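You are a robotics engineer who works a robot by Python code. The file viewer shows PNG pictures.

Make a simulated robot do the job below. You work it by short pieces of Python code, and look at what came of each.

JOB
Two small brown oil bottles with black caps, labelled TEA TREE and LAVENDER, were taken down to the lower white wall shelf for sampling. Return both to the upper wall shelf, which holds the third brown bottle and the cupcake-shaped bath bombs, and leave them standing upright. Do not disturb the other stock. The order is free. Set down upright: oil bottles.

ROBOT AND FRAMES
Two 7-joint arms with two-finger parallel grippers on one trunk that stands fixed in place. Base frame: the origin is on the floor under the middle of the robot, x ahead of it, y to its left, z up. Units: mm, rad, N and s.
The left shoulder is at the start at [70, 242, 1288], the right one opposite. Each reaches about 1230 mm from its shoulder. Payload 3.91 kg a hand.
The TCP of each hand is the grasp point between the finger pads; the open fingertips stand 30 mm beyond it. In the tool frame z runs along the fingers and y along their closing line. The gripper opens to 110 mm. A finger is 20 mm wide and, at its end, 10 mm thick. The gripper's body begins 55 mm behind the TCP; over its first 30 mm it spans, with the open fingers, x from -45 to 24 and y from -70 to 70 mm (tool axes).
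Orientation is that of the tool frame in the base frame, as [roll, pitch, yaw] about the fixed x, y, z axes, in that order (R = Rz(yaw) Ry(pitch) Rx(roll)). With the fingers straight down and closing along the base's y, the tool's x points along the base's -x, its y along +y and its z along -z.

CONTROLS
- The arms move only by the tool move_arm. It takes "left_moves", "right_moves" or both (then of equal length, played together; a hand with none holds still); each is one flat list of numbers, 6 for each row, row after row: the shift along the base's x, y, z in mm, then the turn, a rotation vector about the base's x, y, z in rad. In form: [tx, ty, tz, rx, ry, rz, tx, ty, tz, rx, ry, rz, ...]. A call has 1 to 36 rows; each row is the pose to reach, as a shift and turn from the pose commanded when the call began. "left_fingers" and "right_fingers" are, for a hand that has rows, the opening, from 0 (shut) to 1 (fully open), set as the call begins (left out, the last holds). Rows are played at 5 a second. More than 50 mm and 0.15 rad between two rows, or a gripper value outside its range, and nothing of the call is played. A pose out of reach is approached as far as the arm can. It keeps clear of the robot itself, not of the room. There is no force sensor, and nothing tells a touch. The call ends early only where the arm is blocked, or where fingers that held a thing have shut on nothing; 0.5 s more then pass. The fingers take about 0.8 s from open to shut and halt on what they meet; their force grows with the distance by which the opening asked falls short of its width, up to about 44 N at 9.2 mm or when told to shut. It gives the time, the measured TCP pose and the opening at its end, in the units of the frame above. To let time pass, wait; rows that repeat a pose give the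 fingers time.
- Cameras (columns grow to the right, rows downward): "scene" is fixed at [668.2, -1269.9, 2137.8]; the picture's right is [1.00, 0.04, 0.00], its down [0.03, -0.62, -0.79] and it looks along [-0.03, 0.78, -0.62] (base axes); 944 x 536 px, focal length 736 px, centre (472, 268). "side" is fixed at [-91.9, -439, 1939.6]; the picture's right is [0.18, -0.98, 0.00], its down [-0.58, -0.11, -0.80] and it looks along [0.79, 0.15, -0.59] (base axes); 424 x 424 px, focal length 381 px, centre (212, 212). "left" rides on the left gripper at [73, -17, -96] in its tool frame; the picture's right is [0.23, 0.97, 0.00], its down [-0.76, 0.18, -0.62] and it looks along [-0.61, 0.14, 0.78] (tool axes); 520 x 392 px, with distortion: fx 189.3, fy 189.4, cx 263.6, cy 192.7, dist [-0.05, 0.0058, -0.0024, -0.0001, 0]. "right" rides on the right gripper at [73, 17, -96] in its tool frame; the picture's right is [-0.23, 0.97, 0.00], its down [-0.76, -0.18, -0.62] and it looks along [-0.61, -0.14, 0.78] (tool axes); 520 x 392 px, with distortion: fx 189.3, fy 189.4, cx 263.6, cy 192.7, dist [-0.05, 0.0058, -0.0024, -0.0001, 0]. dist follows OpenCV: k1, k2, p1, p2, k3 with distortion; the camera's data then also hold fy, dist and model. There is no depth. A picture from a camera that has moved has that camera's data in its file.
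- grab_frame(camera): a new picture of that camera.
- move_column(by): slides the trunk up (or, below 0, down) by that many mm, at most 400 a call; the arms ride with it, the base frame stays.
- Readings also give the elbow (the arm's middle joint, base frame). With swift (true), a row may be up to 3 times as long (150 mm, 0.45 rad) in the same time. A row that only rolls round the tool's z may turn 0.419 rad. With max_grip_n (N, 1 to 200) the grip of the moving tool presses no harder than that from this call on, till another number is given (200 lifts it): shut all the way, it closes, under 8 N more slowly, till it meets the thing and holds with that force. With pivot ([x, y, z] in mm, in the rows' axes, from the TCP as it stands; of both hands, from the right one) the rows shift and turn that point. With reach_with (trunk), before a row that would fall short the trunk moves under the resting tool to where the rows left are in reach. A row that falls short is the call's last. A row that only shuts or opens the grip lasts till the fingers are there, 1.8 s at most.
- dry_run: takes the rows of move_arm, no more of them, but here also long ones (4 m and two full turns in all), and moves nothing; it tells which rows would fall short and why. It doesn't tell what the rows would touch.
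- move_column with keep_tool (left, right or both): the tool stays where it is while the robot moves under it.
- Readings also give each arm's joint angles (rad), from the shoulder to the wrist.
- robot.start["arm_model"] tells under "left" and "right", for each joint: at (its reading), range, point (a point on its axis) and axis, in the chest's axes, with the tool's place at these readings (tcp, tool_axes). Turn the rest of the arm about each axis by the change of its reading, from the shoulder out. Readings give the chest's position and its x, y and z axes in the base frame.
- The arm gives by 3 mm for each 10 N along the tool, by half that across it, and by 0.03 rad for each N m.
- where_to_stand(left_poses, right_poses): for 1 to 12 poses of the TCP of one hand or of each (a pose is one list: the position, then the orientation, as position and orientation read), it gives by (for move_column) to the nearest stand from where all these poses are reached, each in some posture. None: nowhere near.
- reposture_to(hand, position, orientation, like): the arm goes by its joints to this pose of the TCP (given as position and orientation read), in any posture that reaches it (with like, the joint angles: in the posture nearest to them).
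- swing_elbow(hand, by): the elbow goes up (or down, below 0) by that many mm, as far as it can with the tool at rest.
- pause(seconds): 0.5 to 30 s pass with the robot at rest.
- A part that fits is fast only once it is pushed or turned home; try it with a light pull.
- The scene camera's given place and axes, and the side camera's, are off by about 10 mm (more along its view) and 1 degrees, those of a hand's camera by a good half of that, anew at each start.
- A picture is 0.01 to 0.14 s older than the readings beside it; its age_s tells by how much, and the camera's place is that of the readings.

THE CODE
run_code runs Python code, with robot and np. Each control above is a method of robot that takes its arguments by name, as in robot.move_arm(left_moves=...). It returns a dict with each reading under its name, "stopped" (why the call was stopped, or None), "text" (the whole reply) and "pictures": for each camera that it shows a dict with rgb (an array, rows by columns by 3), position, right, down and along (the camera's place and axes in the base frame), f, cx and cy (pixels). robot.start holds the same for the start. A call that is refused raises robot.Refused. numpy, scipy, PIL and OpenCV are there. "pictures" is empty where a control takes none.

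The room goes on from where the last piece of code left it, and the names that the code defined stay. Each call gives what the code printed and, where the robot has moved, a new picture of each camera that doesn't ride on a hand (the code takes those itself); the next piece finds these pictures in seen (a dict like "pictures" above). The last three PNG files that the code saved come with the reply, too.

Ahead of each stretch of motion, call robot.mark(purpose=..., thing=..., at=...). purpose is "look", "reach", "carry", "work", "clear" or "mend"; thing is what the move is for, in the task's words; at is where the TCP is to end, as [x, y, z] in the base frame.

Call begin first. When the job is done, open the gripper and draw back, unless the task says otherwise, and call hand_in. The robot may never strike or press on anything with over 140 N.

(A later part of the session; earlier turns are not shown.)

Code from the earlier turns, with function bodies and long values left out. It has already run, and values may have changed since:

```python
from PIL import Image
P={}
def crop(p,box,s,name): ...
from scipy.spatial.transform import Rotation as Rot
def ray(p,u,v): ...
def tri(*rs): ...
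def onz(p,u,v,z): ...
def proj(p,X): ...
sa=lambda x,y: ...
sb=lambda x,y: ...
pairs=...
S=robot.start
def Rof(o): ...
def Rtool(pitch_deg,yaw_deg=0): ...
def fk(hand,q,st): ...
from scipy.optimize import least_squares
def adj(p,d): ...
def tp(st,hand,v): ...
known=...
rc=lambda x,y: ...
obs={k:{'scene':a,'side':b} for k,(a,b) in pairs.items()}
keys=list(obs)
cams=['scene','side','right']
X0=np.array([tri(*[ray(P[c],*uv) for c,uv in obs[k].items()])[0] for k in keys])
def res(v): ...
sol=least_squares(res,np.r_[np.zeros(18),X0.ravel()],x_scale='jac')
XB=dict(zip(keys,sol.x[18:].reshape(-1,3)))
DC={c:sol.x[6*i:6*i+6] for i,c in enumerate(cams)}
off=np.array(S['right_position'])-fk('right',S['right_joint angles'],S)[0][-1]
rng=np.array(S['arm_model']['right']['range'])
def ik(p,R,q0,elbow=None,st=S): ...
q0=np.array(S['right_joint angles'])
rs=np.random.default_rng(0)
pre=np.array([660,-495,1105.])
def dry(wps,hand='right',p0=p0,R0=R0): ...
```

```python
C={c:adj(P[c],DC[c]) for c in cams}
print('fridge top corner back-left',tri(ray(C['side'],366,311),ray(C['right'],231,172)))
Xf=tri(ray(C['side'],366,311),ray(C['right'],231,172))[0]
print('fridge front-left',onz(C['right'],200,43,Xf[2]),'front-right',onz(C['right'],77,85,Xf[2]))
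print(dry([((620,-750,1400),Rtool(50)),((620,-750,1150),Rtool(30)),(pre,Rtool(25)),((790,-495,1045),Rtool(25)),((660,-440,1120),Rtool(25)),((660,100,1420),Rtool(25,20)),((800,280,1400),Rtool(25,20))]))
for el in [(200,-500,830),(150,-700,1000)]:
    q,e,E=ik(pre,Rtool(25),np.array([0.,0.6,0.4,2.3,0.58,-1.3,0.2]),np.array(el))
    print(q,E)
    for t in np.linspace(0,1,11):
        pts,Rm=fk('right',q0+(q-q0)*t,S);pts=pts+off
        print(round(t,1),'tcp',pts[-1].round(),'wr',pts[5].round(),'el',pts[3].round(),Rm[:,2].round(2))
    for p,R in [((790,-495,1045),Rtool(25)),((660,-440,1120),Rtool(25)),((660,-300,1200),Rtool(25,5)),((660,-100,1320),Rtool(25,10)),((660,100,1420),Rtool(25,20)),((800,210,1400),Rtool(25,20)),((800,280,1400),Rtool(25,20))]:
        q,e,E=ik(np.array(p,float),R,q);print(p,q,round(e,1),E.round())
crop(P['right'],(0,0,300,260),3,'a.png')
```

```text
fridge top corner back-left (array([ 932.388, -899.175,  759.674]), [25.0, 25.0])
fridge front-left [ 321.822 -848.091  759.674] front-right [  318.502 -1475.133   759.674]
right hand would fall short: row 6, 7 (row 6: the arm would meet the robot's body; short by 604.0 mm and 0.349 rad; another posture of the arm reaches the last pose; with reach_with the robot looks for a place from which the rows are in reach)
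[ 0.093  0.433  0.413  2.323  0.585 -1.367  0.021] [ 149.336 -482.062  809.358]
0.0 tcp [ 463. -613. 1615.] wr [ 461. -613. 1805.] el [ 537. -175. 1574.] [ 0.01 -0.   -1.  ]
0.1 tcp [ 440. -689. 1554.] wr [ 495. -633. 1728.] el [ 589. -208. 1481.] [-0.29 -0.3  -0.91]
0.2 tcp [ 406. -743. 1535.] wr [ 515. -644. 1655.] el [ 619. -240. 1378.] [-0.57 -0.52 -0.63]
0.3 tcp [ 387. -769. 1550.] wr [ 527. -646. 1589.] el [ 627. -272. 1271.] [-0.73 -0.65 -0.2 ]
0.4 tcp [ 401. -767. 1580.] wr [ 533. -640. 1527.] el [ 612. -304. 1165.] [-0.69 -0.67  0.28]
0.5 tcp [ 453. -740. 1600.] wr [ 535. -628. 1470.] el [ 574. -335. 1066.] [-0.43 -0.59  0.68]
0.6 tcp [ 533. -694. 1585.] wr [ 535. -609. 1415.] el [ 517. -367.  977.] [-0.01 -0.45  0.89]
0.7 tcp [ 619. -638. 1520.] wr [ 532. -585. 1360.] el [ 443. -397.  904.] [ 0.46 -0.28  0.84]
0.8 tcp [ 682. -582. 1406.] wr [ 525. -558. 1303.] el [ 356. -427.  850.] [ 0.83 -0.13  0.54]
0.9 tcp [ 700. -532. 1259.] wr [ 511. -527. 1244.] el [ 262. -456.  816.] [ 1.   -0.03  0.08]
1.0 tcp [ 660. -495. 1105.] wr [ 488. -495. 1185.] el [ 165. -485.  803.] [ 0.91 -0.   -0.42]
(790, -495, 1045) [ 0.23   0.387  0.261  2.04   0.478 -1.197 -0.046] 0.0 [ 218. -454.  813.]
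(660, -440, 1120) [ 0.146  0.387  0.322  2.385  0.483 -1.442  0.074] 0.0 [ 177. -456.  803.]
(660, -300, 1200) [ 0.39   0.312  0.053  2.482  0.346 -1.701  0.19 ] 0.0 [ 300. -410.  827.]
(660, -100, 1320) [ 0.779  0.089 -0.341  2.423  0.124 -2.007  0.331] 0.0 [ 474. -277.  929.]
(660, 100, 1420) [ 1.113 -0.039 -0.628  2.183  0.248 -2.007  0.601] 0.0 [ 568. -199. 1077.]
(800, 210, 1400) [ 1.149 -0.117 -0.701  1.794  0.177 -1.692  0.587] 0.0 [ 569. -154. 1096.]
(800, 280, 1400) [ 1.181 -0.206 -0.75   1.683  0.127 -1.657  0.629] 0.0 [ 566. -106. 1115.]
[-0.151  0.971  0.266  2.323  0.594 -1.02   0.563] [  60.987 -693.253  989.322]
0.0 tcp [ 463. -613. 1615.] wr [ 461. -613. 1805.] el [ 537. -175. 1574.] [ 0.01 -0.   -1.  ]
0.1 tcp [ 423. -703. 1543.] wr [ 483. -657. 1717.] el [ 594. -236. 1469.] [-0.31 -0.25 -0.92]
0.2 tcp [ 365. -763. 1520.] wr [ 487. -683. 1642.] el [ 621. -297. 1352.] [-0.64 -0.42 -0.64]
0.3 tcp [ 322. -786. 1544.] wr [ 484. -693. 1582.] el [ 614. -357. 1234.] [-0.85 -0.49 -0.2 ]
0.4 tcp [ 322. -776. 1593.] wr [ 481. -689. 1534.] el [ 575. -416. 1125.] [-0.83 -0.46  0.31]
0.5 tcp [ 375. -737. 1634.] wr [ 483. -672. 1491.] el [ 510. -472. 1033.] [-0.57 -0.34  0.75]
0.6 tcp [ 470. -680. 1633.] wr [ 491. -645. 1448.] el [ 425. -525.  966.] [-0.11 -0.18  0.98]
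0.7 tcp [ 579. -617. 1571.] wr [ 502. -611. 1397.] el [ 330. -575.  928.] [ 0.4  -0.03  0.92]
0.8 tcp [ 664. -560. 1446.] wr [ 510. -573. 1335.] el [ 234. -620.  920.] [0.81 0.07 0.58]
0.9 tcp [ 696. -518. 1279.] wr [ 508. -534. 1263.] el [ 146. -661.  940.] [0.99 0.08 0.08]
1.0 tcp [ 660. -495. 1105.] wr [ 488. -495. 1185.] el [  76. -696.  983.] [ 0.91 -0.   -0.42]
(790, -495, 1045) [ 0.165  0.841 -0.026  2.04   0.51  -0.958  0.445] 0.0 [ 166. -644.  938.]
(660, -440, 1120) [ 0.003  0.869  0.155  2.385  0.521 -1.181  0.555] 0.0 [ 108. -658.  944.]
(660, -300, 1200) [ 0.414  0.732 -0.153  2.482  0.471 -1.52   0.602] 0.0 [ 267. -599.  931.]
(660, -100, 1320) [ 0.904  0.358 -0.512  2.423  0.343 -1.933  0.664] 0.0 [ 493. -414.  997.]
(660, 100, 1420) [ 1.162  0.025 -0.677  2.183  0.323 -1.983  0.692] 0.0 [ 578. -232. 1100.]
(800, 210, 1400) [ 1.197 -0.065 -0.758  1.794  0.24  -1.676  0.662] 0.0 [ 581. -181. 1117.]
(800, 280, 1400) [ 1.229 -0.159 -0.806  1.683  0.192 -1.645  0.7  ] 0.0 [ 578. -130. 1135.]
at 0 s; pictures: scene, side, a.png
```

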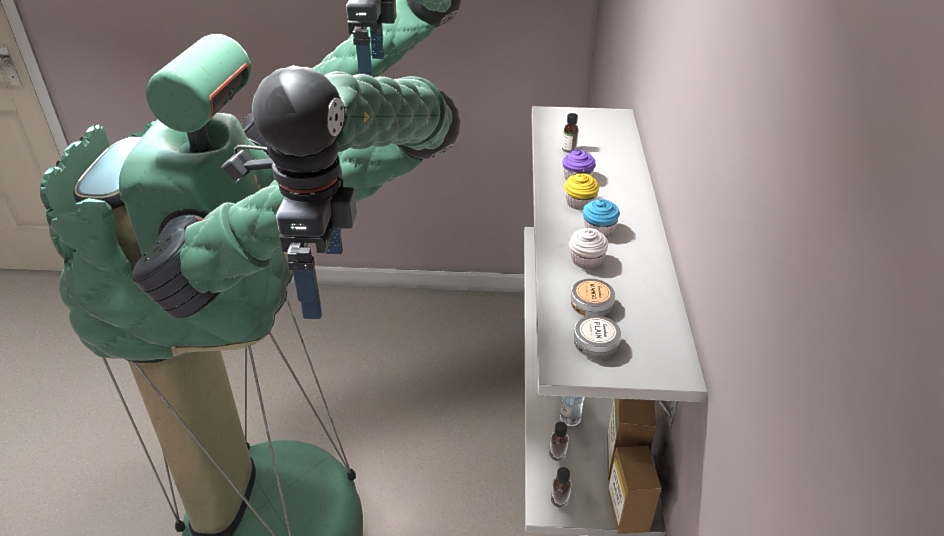

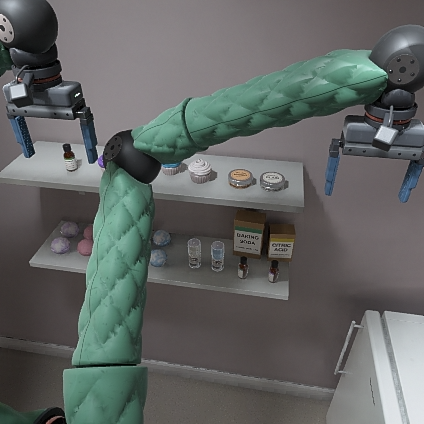

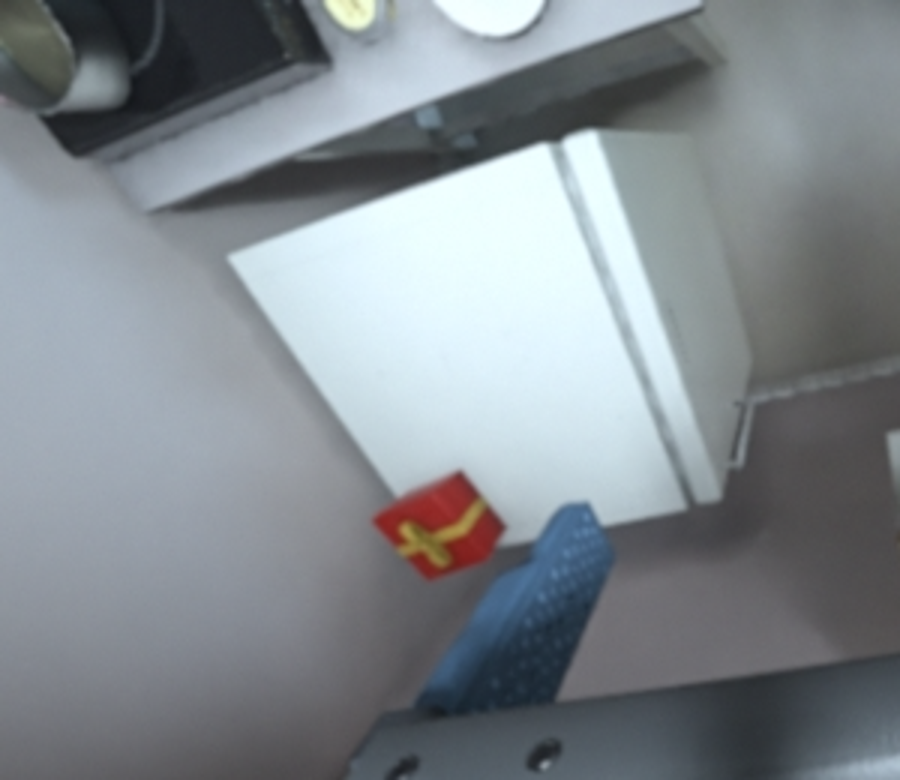

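```python
pl=np.array(S['left_position']);Rl=Rof(S['left_orientation'])
for pit in (25,35):
  for yaw in (0,-15,-25):
    w=[((520,20,1560),Rtool(70,0)),((600,0,1300),Rtool(45,yaw/2)),((630,-180,1130),Rtool(pit,yaw)),((680,-370,1075),Rtool(pit,yaw)),((790,-397,1045),Rtool(pit,yaw)),
       ((670,-340,1100),Rtool(pit,yaw)),((660,0,1250),Rtool(pit,yaw/2)),((680,200,1430),Rtool(pit,0)),((800,215,1395),Rtool(pit,0)),((680,200,1430),Rtool(pit,0)),((660,0,1250),Rtool(pit,yaw/2)),((680,-470,1075),Rtool(pit,yaw)),((790,-497,1045),Rtool(pit,yaw))]
    print(pit,yaw,dry(w,'left',pl,Rl))
```

```text
25 0 left hand would fall short: row 13 (row 13: the arm would meet the robot's body; short by 19.0 mm and 0.0 rad; the last pose is in reach with the trunk moved by -100.0 mm; with reach_with the robot looks for a place from which the rows are in reach)
25 -15 every row is in reach
25 -25 every row is in reach
35 0 left hand would fall short: row 13 (row 13: the arm would meet the robot's body; short by 18.0 mm and 0.0 rad; the last pose is in reach with the trunk moved by -50.0 mm; with reach_with the robot looks for a place from which the rows are in reach)
35 -15 every row is in reach
35 -25 every row is in reach
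at 0 s; pictures: scene, side
```

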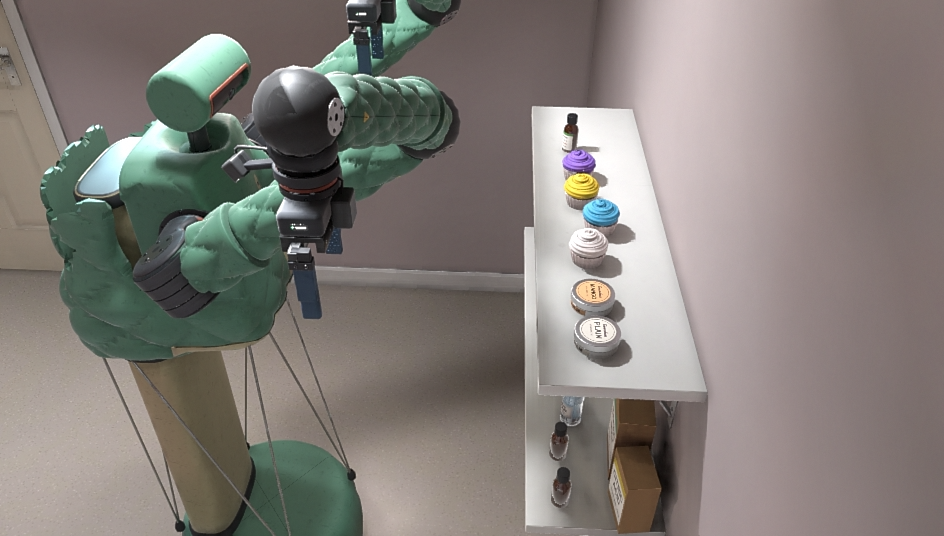

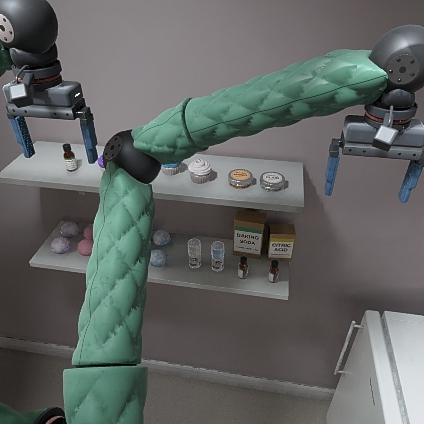

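```python
from scipy.interpolate import BSpline
cur={'p':pl.copy(),'R':Rl}
def plan(wps,step=44,rstep=.13,ease=(2.5,3.5),start=None):
    s0=start or cur
    V=np.array([np.zeros(6)]+[np.r_[np.array(p,float)-s0['p'],(R*s0['R'].inv()).as_rotvec()] for p,R in wps])
    n=len(V);k=min(2,n-1)
    t=np.r_[np.zeros(k),np.linspace(0,1,n-k+1),np.ones(k)]
    D=BSpline(t,V,k)(np.linspace(0,1,2001));d=np.diff(D,axis=0)
    s=np.r_[0,np.cumsum(np.maximum(np.linalg.norm(d[:,:3],axis=1)/step,np.linalg.norm(d[:,3:],axis=1)/rstep))]
    for N in range(1,200):
        i=np.arange(N);v=np.minimum(1,np.minimum((i+.8)/ease[0],(N-i-.4)/ease[1]))
        if v.sum()>=s[-1]:break
    u=np.cumsum(v)/v.sum()*s[-1]
    return np.c_[[np.interp(u,s,D[:,j]) for j in range(6)]].T
def play(rows,fingers=None,check=True,**kw):
    global last
    flat=[float(x) for x in np.ravel(rows)]
    if check:
        t=robot.dry_run(left_moves=flat)['text']
        if 'every row' not in t: print('NOT PLAYED',t);return None
    if fingers is not None:kw['left_fingers']=fingers
    last=robot.move_arm(left_moves=flat,**kw)
    cur['p']=cur['p']+rows[-1][:3];cur['R']=Rot.from_rotvec(rows[-1][3:])*cur['R']
    print(len(rows),'rows; stopped:',last['stopped'],'cmd',cur['p']);print(last['text'])
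    return last
def snap():
    return {c:robot.grab_frame(camera=c)['pictures'][c] for c in ['scene','side','left','right']}
def big(p,name,s=2,flip=True):
    im=Image.fromarray(p['rgb']);im=im.resize((im.width*s,im.height*s),Image.BICUBIC)
    (im.rotate(180) if flip else im).save(name)
RG=Rtool(30,-20)
rows=plan([((520,25,1560),Rtool(70,0)),((600,5,1290),Rtool(45,-10)),((630,-230,1110),RG),((688,-359,1075),RG)])
robot.mark(purpose='reach',thing='TEA TREE oil bottle',at=[791,-397,1045])
if play(rows,0.6):
    A=snap();stA=last
    big(A['left'],'a.png')
```

```text
22 rows; stopped: None cmd [ 688. -359. 1075.]
time: 5.5
left_position: [687.1, -356.0, 1076.0]
left_orientation: [3.131, 1.044, 2.785]
left_grip_width: 66.2
left_joint angles: [1.698, -0.073, -1.888, 1.782, -2.613, 1.328, -1.316]
left_elbow: [605.9, 165.0, 1344.2]
right_position: [462.7, -613.4, 1614.6]
right_orientation: [3.138, -0.002, -3.142]
right_grip_width: 109.8
right_joint angles: [2.112, -0.194, 1.073, 1.707, 0.902, 2.007, 1.335]
right_elbow: [527.1, -171.9, 1583.2]
left joints allow a turn about the tool's z of: [1.571, -4.712]
trunk travel left (down, up): [-733.0, 207.0]
chest position: [12.6, -4.3, 1287.9]
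chest axes: [[1.0, -0.0001, -0.0097], [0.0001, 1.0, 0.0029], [0.0097, -0.0029, 0.9999]]
at 5 s; pictures: scene, side, a.png
```

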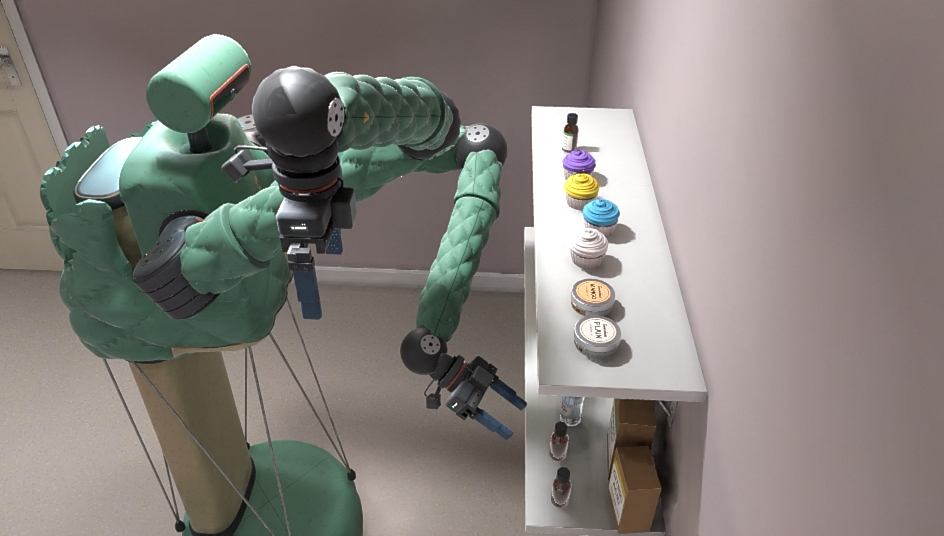

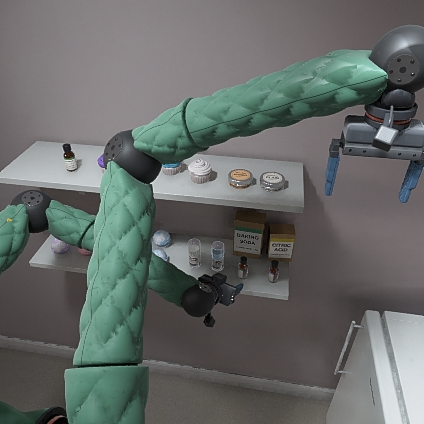

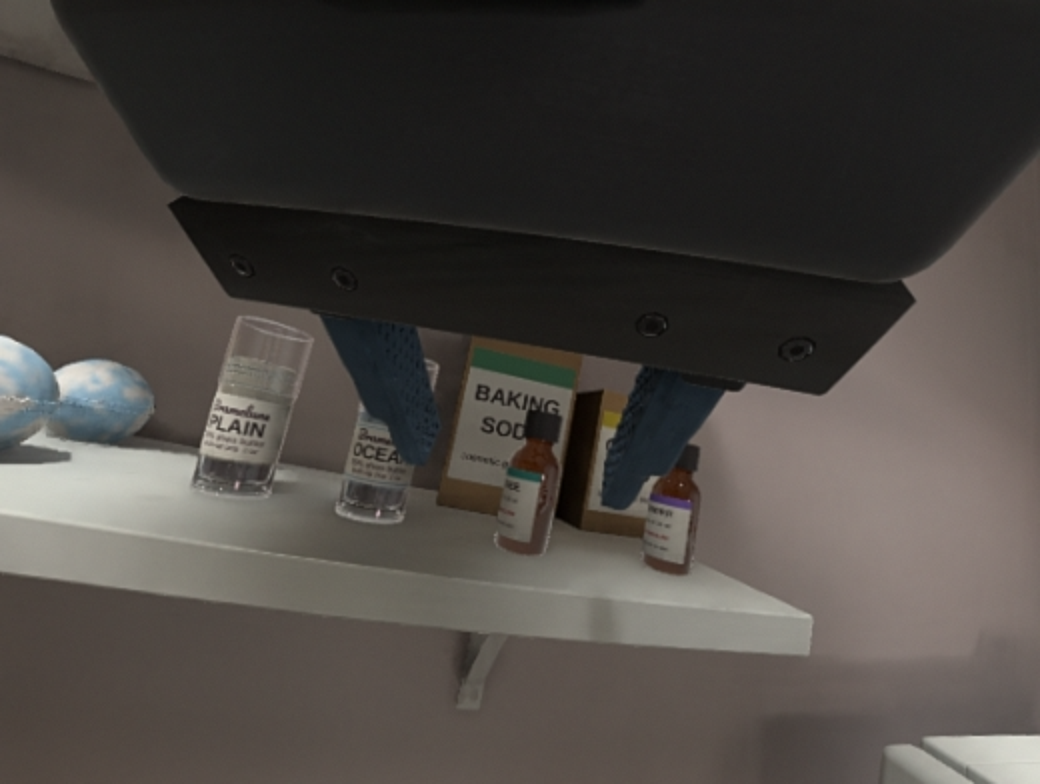

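```python
def cropf(p,box,s,name,gain=1.0):
    a=np.clip(p['rgb'][::-1,::-1]*gain,0,255).astype(np.uint8)
    im=Image.fromarray(a).crop(box);im.resize((im.width*s,im.height*s),Image.BICUBIC).save(name)
cropf(A['left'],(180,180,420,340),5,'a.png',1.5)
crop(A['scene'],(460,370,600,536),7,'b.png')
crop(A['side'],(190,230,300,320),10,'c.png')
fl=lambda uv:np.array([520-uv[0],392-uv[1]])
for k in ['tea cap','tea base','lav cap','lav base','low FR']:print(k,(fl(proj(A['left'],XB[k]))-[180,180])*5)
for y in(33,-33):
  for x in (10,-10):print('tip',x,y,(fl(proj(A['left'],tp(stA,'left',[x,y,30])))-[180,180])*5,(proj(C['scene'],tp(stA,'left',[x,y*38/33,30]))-[460,370])*7)
```

```text
tea cap [461.065 118.951]
tea base [396.866 453.212]
lav cap [812.041 189.327]
lav base [768.831 506.771]
low FR [1146.507  622.937]
tip 10 33 [159.93  243.623] [425.268 272.385]
tip -10 33 [204.83  139.448] [463.128 241.29 ]
tip 10 -33 [598.428 336.823] [326.232 476.376]
tip -10 -33 [610.195 218.357] [364.628 446.098]
at 5 s; pictures: a.png, b.png, c.png
```

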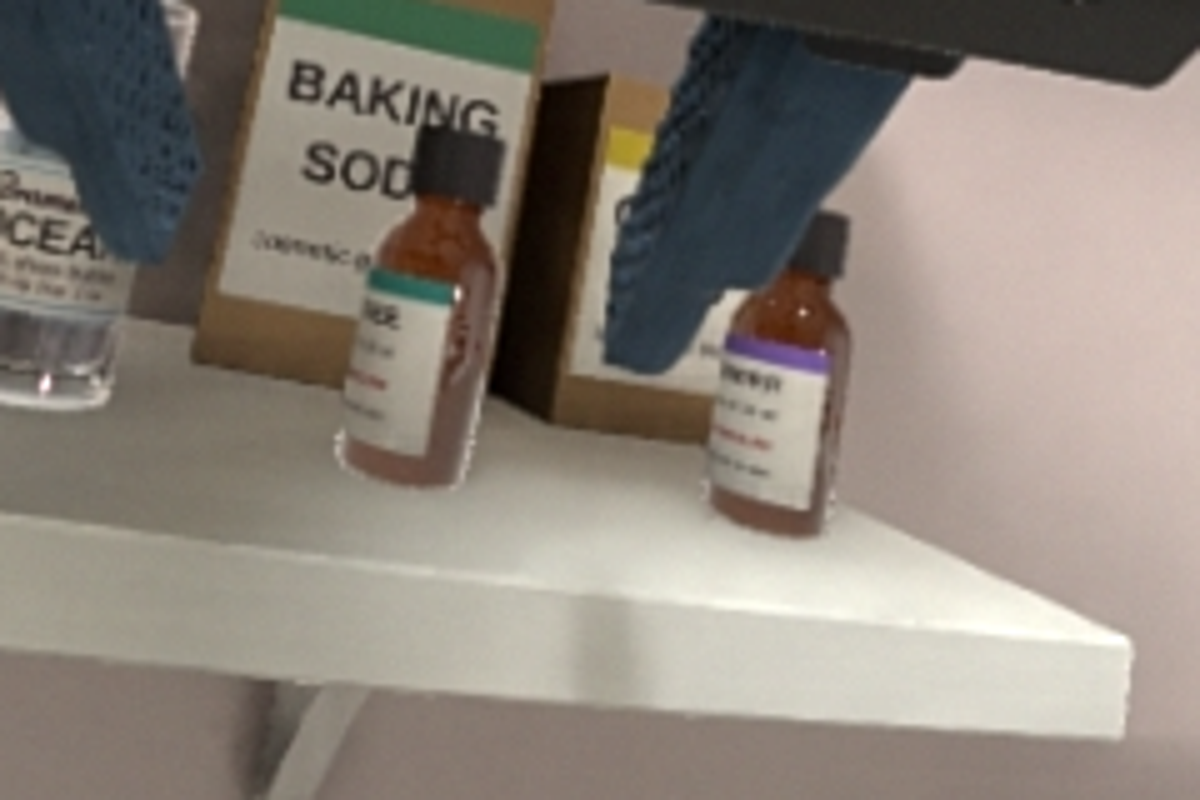

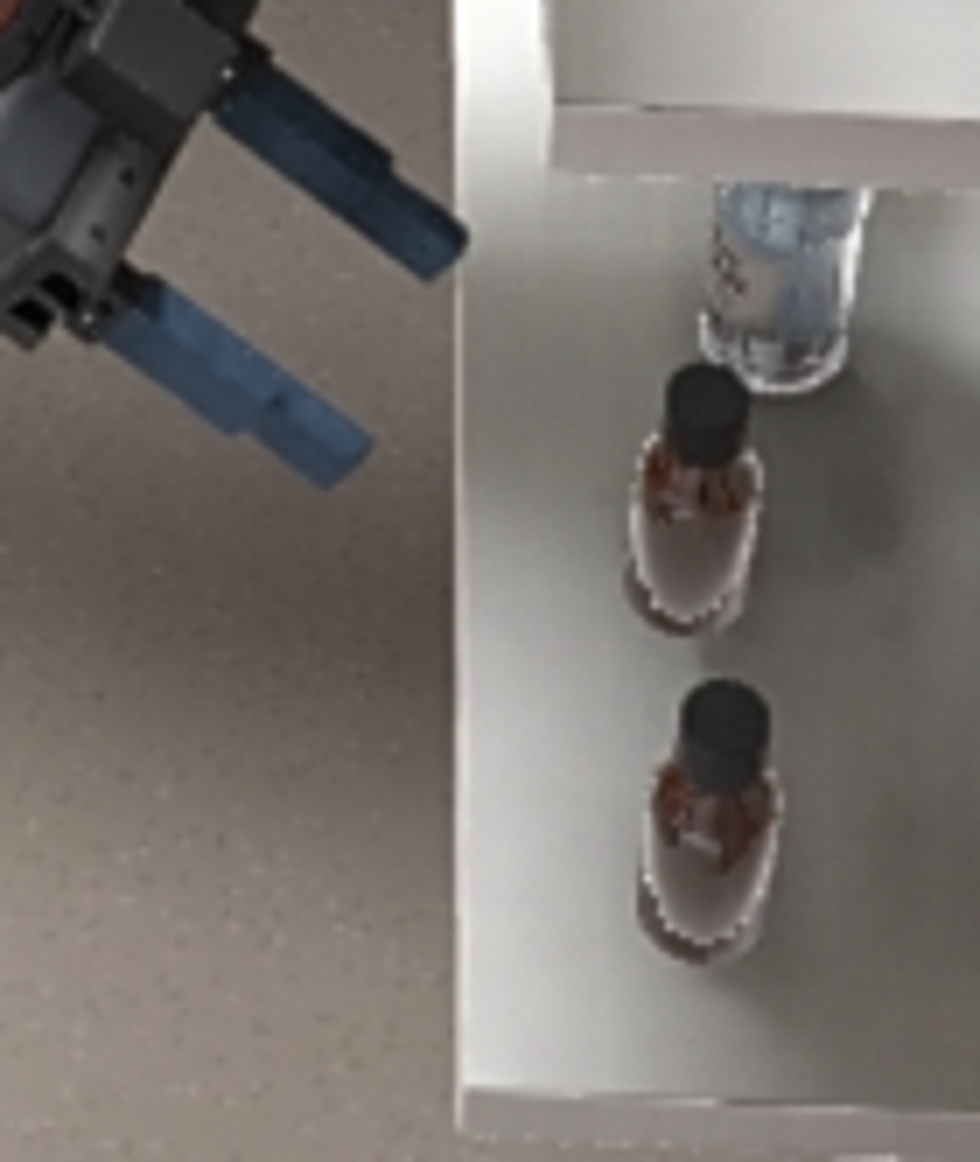

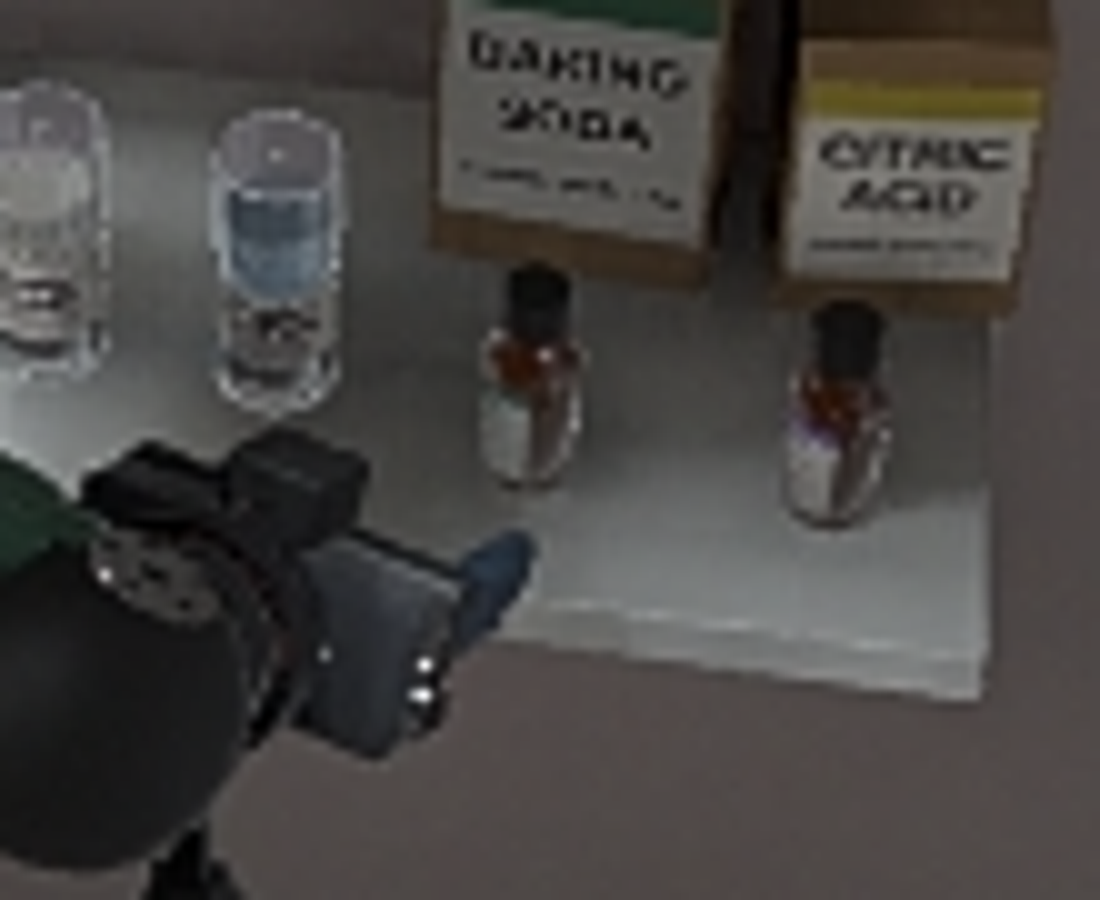

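```python
g1=np.array([788,-396.5,1046.])
robot.mark(purpose='reach',thing='TEA TREE oil bottle',at=list(g1))
if play(plan([((738,-378.3,1052),RG),(g1,RG)],step=30),check=False):
    B=snap();stB=last
    big(B['left'],'a.png');crop(B['scene'],(460,370,620,536),6,'b.png')
```

```text
7 rows; stopped: None cmd [ 788.  -396.5 1046. ]
time: 7.3
left_position: [788.0, -394.8, 1046.3]
left_orientation: [3.131, 1.044, 2.785]
left_grip_width: 66.2
left_joint angles: [1.649, -0.133, -1.916, 1.506, -2.611, 1.141, -1.403]
left_elbow: [600.5, 134.7, 1316.0]
right_position: [462.5, -613.4, 1614.6]
right_orientation: [3.138, -0.002, -3.142]
right_grip_width: 109.8
right_joint angles: [2.114, -0.194, 1.073, 1.707, 0.902, 2.007, 1.335]
right_elbow: [527.1, -171.9, 1583.2]
left joints allow a turn about the tool's z of: [1.571, -4.712]
trunk travel left (down, up): [-733.0, 207.0]
chest position: [13.0, -4.6, 1287.9]
chest axes: [[0.9999, 0.0, -0.01], [0.0, 1.0, 0.0032], [0.01, -0.0032, 0.9999]]
at 7 s; pictures: scene, side, a.png, b.png
```

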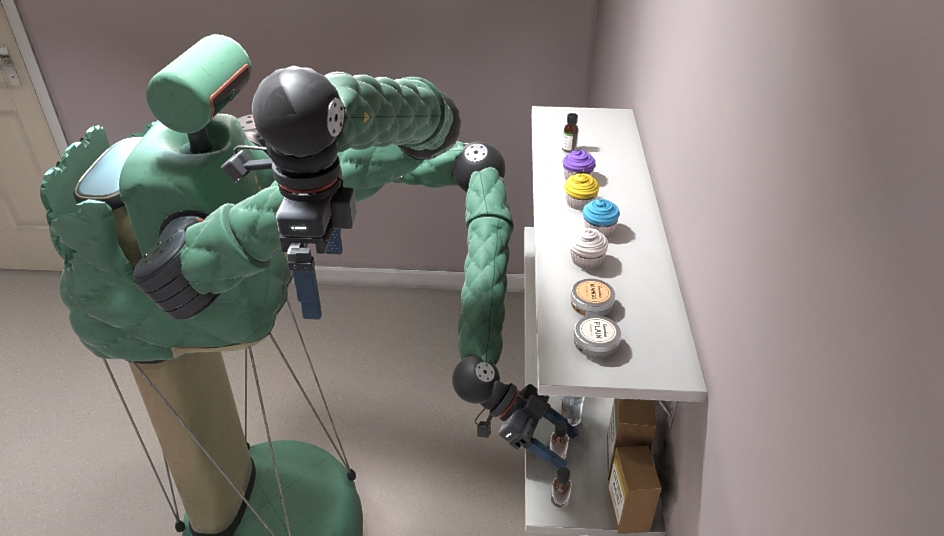

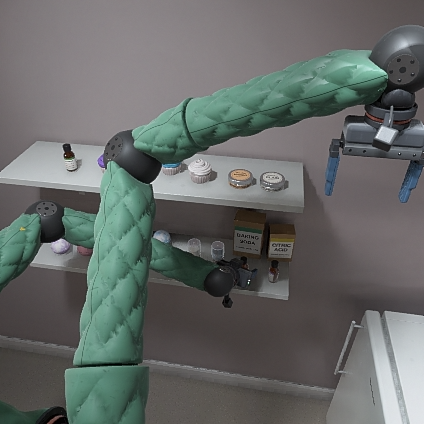

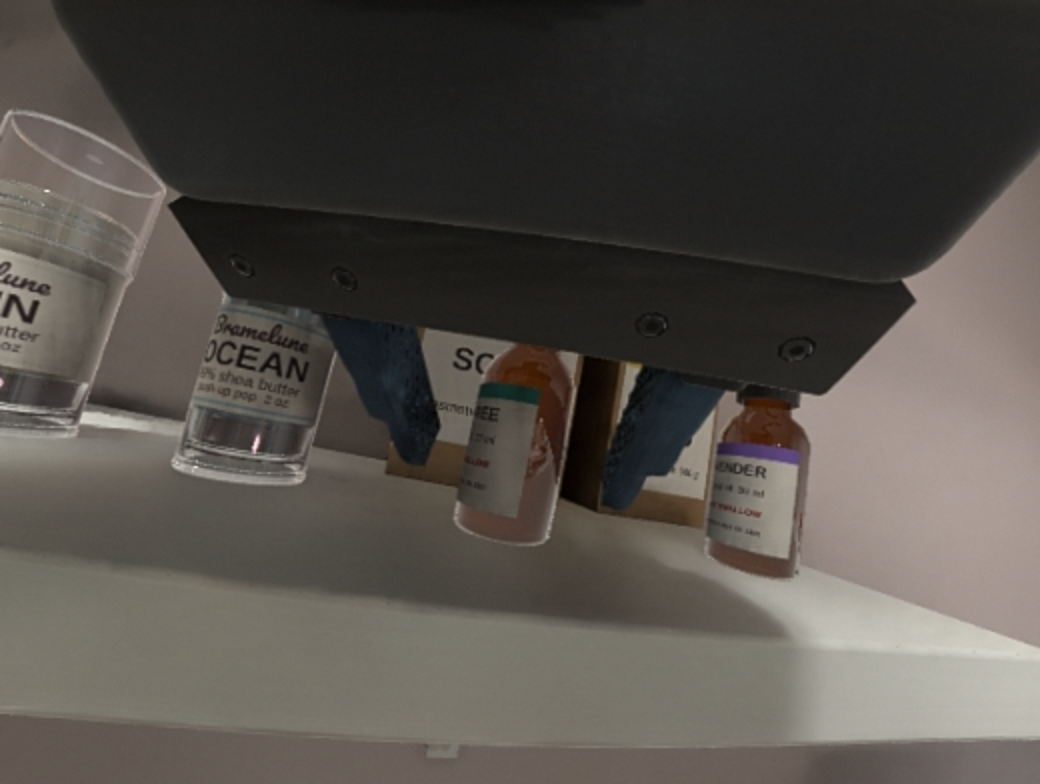

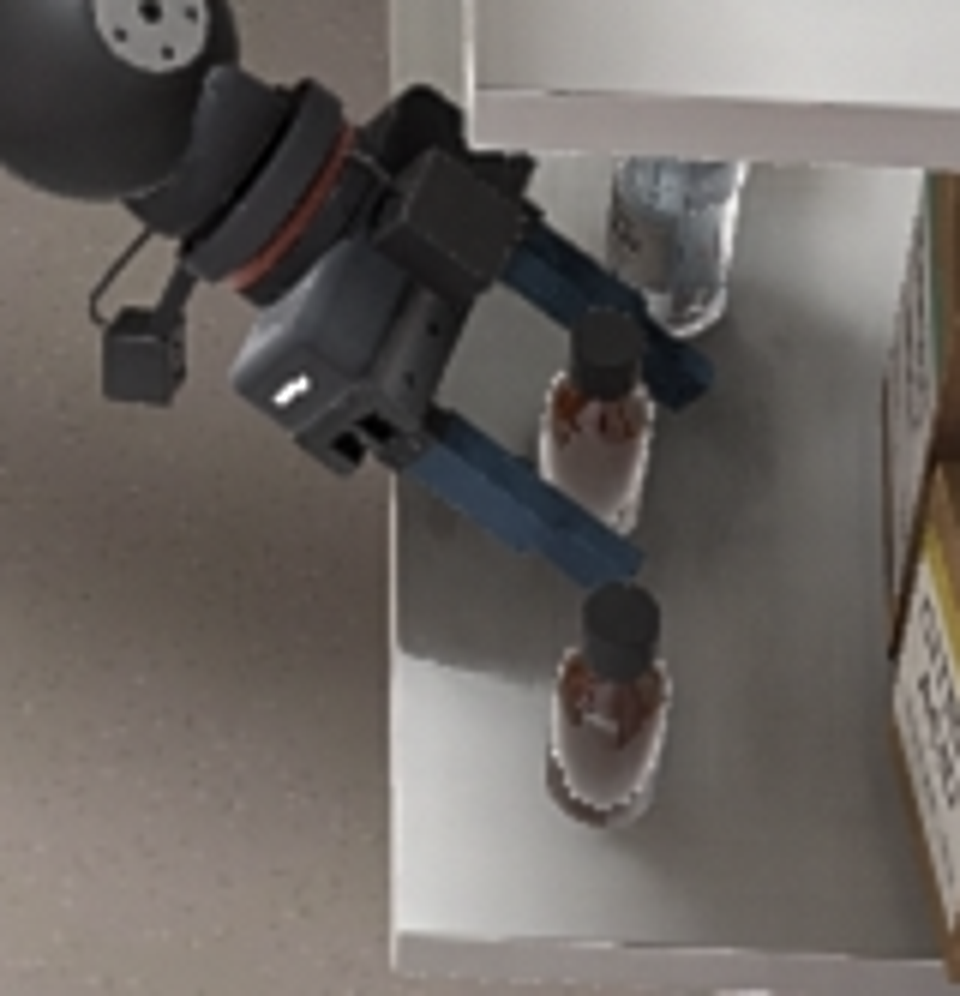

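```python
if play(np.zeros((1,6)),0.0,check=False,max_grip_n=22):
    G1=snap();stG1=last
    big(G1['left'],'a.png');crop(G1['scene'],(460,370,620,536),6,'b.png')
```

```text
1 rows; stopped: None cmd [ 788.  -396.5 1046. ]
time: 9.2
left_position: [788.1, -394.8, 1046.0]
left_orientation: [3.135, 1.045, 2.789]
left_grip_width: 31.3
left_joint angles: [1.649, -0.133, -1.916, 1.506, -2.615, 1.14, -1.401]
left_elbow: [600.5, 134.7, 1316.0]
right_position: [462.7, -613.6, 1614.5]
right_orientation: [3.138, -0.002, -3.142]
right_grip_width: 109.8
right_joint angles: [2.112, -0.194, 1.073, 1.707, 0.902, 2.007, 1.335]
right_elbow: [527.1, -171.9, 1583.2]
left joints allow a turn about the tool's z of: [1.571, -4.712]
trunk travel left (down, up): [-733.0, 207.0]
chest position: [13.0, -4.7, 1287.9]
chest axes: [[0.9999, 0.0, -0.01], [0.0, 1.0, 0.0033], [0.01, -0.0033, 0.9999]]
at 9 s; pictures: scene, side, a.png, b.png
```

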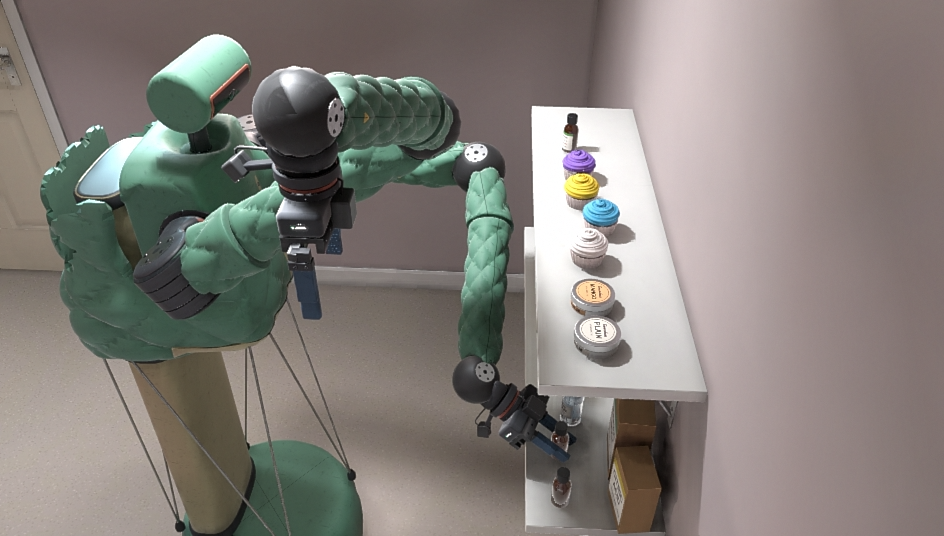

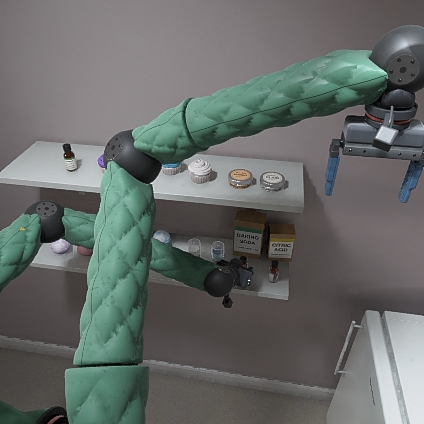

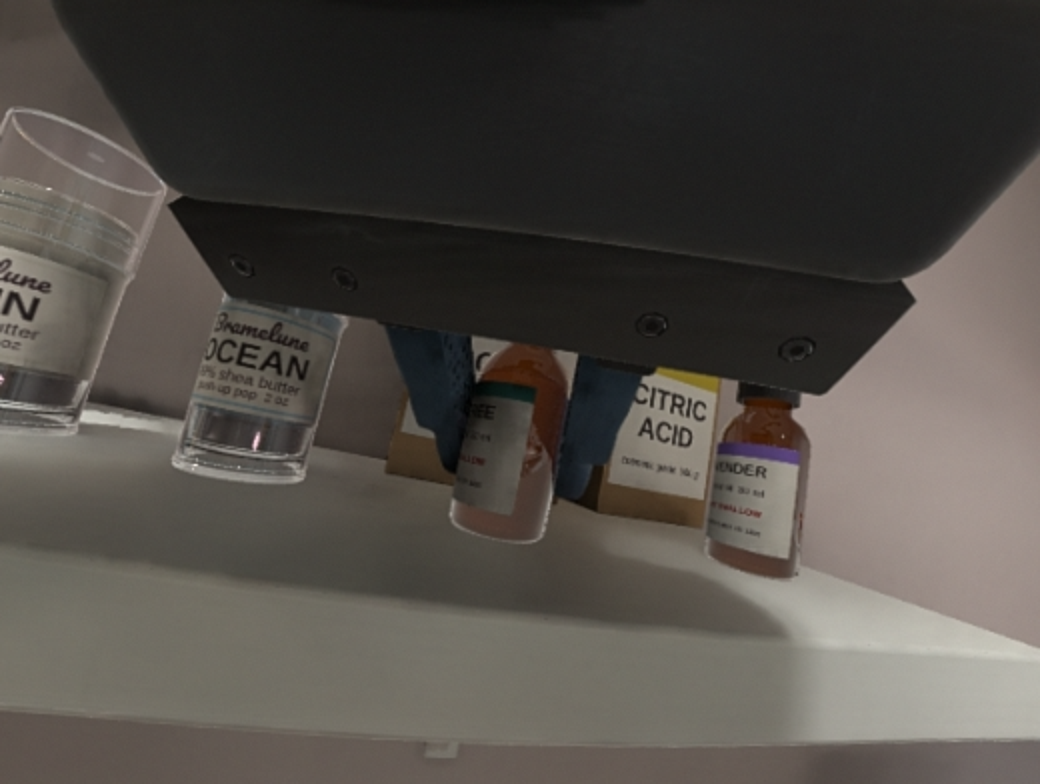

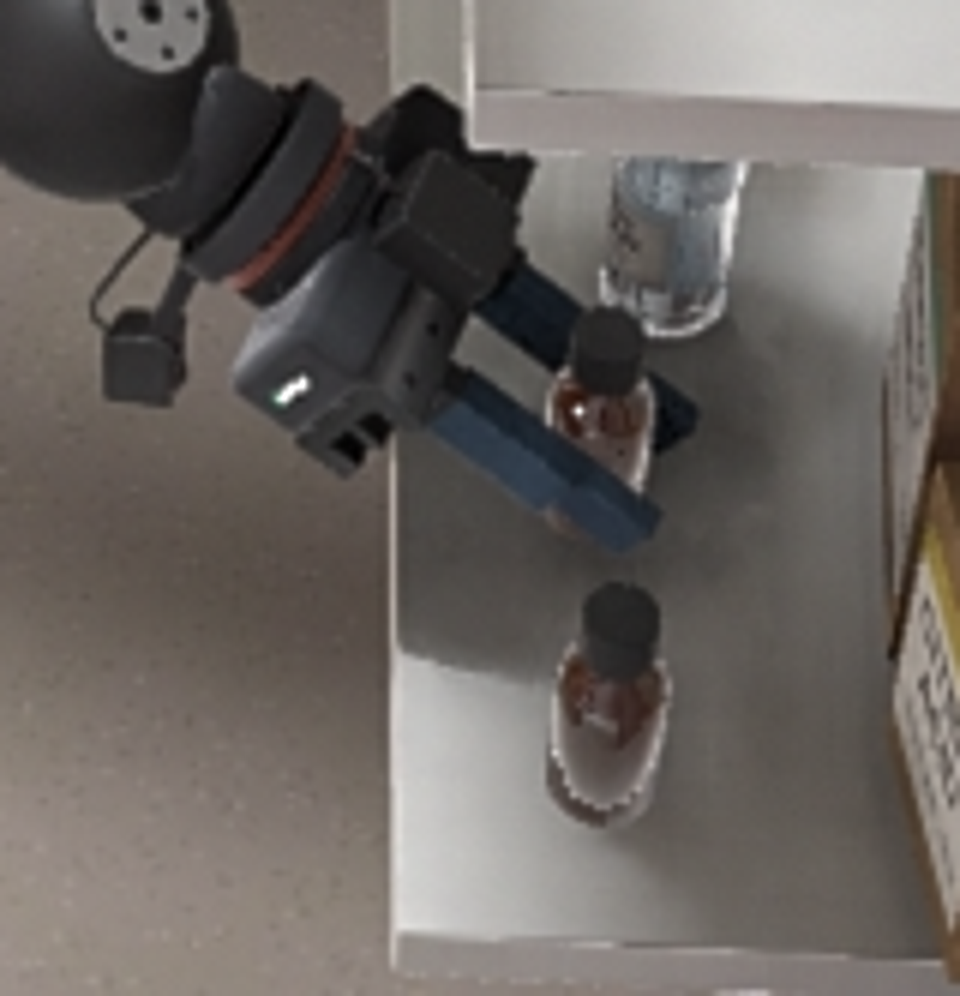

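```python
RP=Rtool(30,0)
rows=plan([((783,-395,1080),RG),((665,-350,1110),RG),((655,-50,1260),Rtool(30,-10)),((665,210,1440),RP),((755,214,1440),RP),((790,215,1418),RP)])
print((rows[:,:3]+cur['p']).round())
robot.mark(purpose='carry',thing='TEA TREE oil bottle',at=[802,215,1396])
pts=rows[:,:3]+cur['p']
assert not any((p[0]>690 and 1270<p[2]<1412) for p in pts)
if play(rows):
    H1=snap();stH1=last
    big(H1['left'],'a.png');crop(H1['scene'],(480,50,640,190),6,'b.png');crop(H1['side'],(0,90,130,220),7,'c.png')
```

```text
[[ 784. -395. 1059.]
 [ 762. -387. 1080.]
 [ 724. -373. 1095.]
 [ 693. -347. 1110.]
 [ 676. -312. 1128.]
 [ 667. -274. 1148.]
 [ 662. -235. 1167.]
 [ 660. -196. 1187.]
 [ 659. -157. 1207.]
 [ 658. -119. 1227.]
 [ 658.  -81. 1249.]
 [ 658.  -43. 1271.]
 [ 658.   -6. 1293.]
 [ 658.   31. 1317.]
 [ 660.   67. 1341.]
 [ 661.  103. 1366.]
 [ 665.  138. 1390.]
 [ 673.  174. 1415.]
 [ 693.  206. 1436.]
 [ 734.  213. 1438.]
 [ 766.  214. 1430.]
 [ 784.  215. 1422.]
 [ 790.  215. 1418.]]
23 rows; stopped: None cmd [ 790.  215. 1418.]
time: 14.9
left_position: [790.7, 217.9, 1418.1]
left_orientation: [3.138, 1.046, 3.138]
left_grip_width: 31.3
left_joint angles: [2.128, 0.927, -1.754, 2.08, -2.143, 1.237, -1.862]
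left_elbow: [374.4, 654.4, 1468.4]
right_position: [463.1, -610.5, 1616.7]
right_orientation: [-3.141, -0.002, -3.142]
right_grip_width: 109.8
right_joint angles: [2.11, -0.187, 1.077, 1.702, 0.906, 2.007, 1.337]
right_elbow: [520.1, -173.0, 1578.3]
left joints allow a turn about the tool's z of: [1.222, -5.76]
trunk travel left (down, up): [-733.0, 207.0]
chest position: [10.5, 2.1, 1286.3]
chest axes: [[1.0, 0.0, -0.0087], [0.0, 1.0, -0.0015], [0.0087, 0.0015, 1.0]]
at 15 s; pictures: scene, side, a.png, b.png, c.png
```

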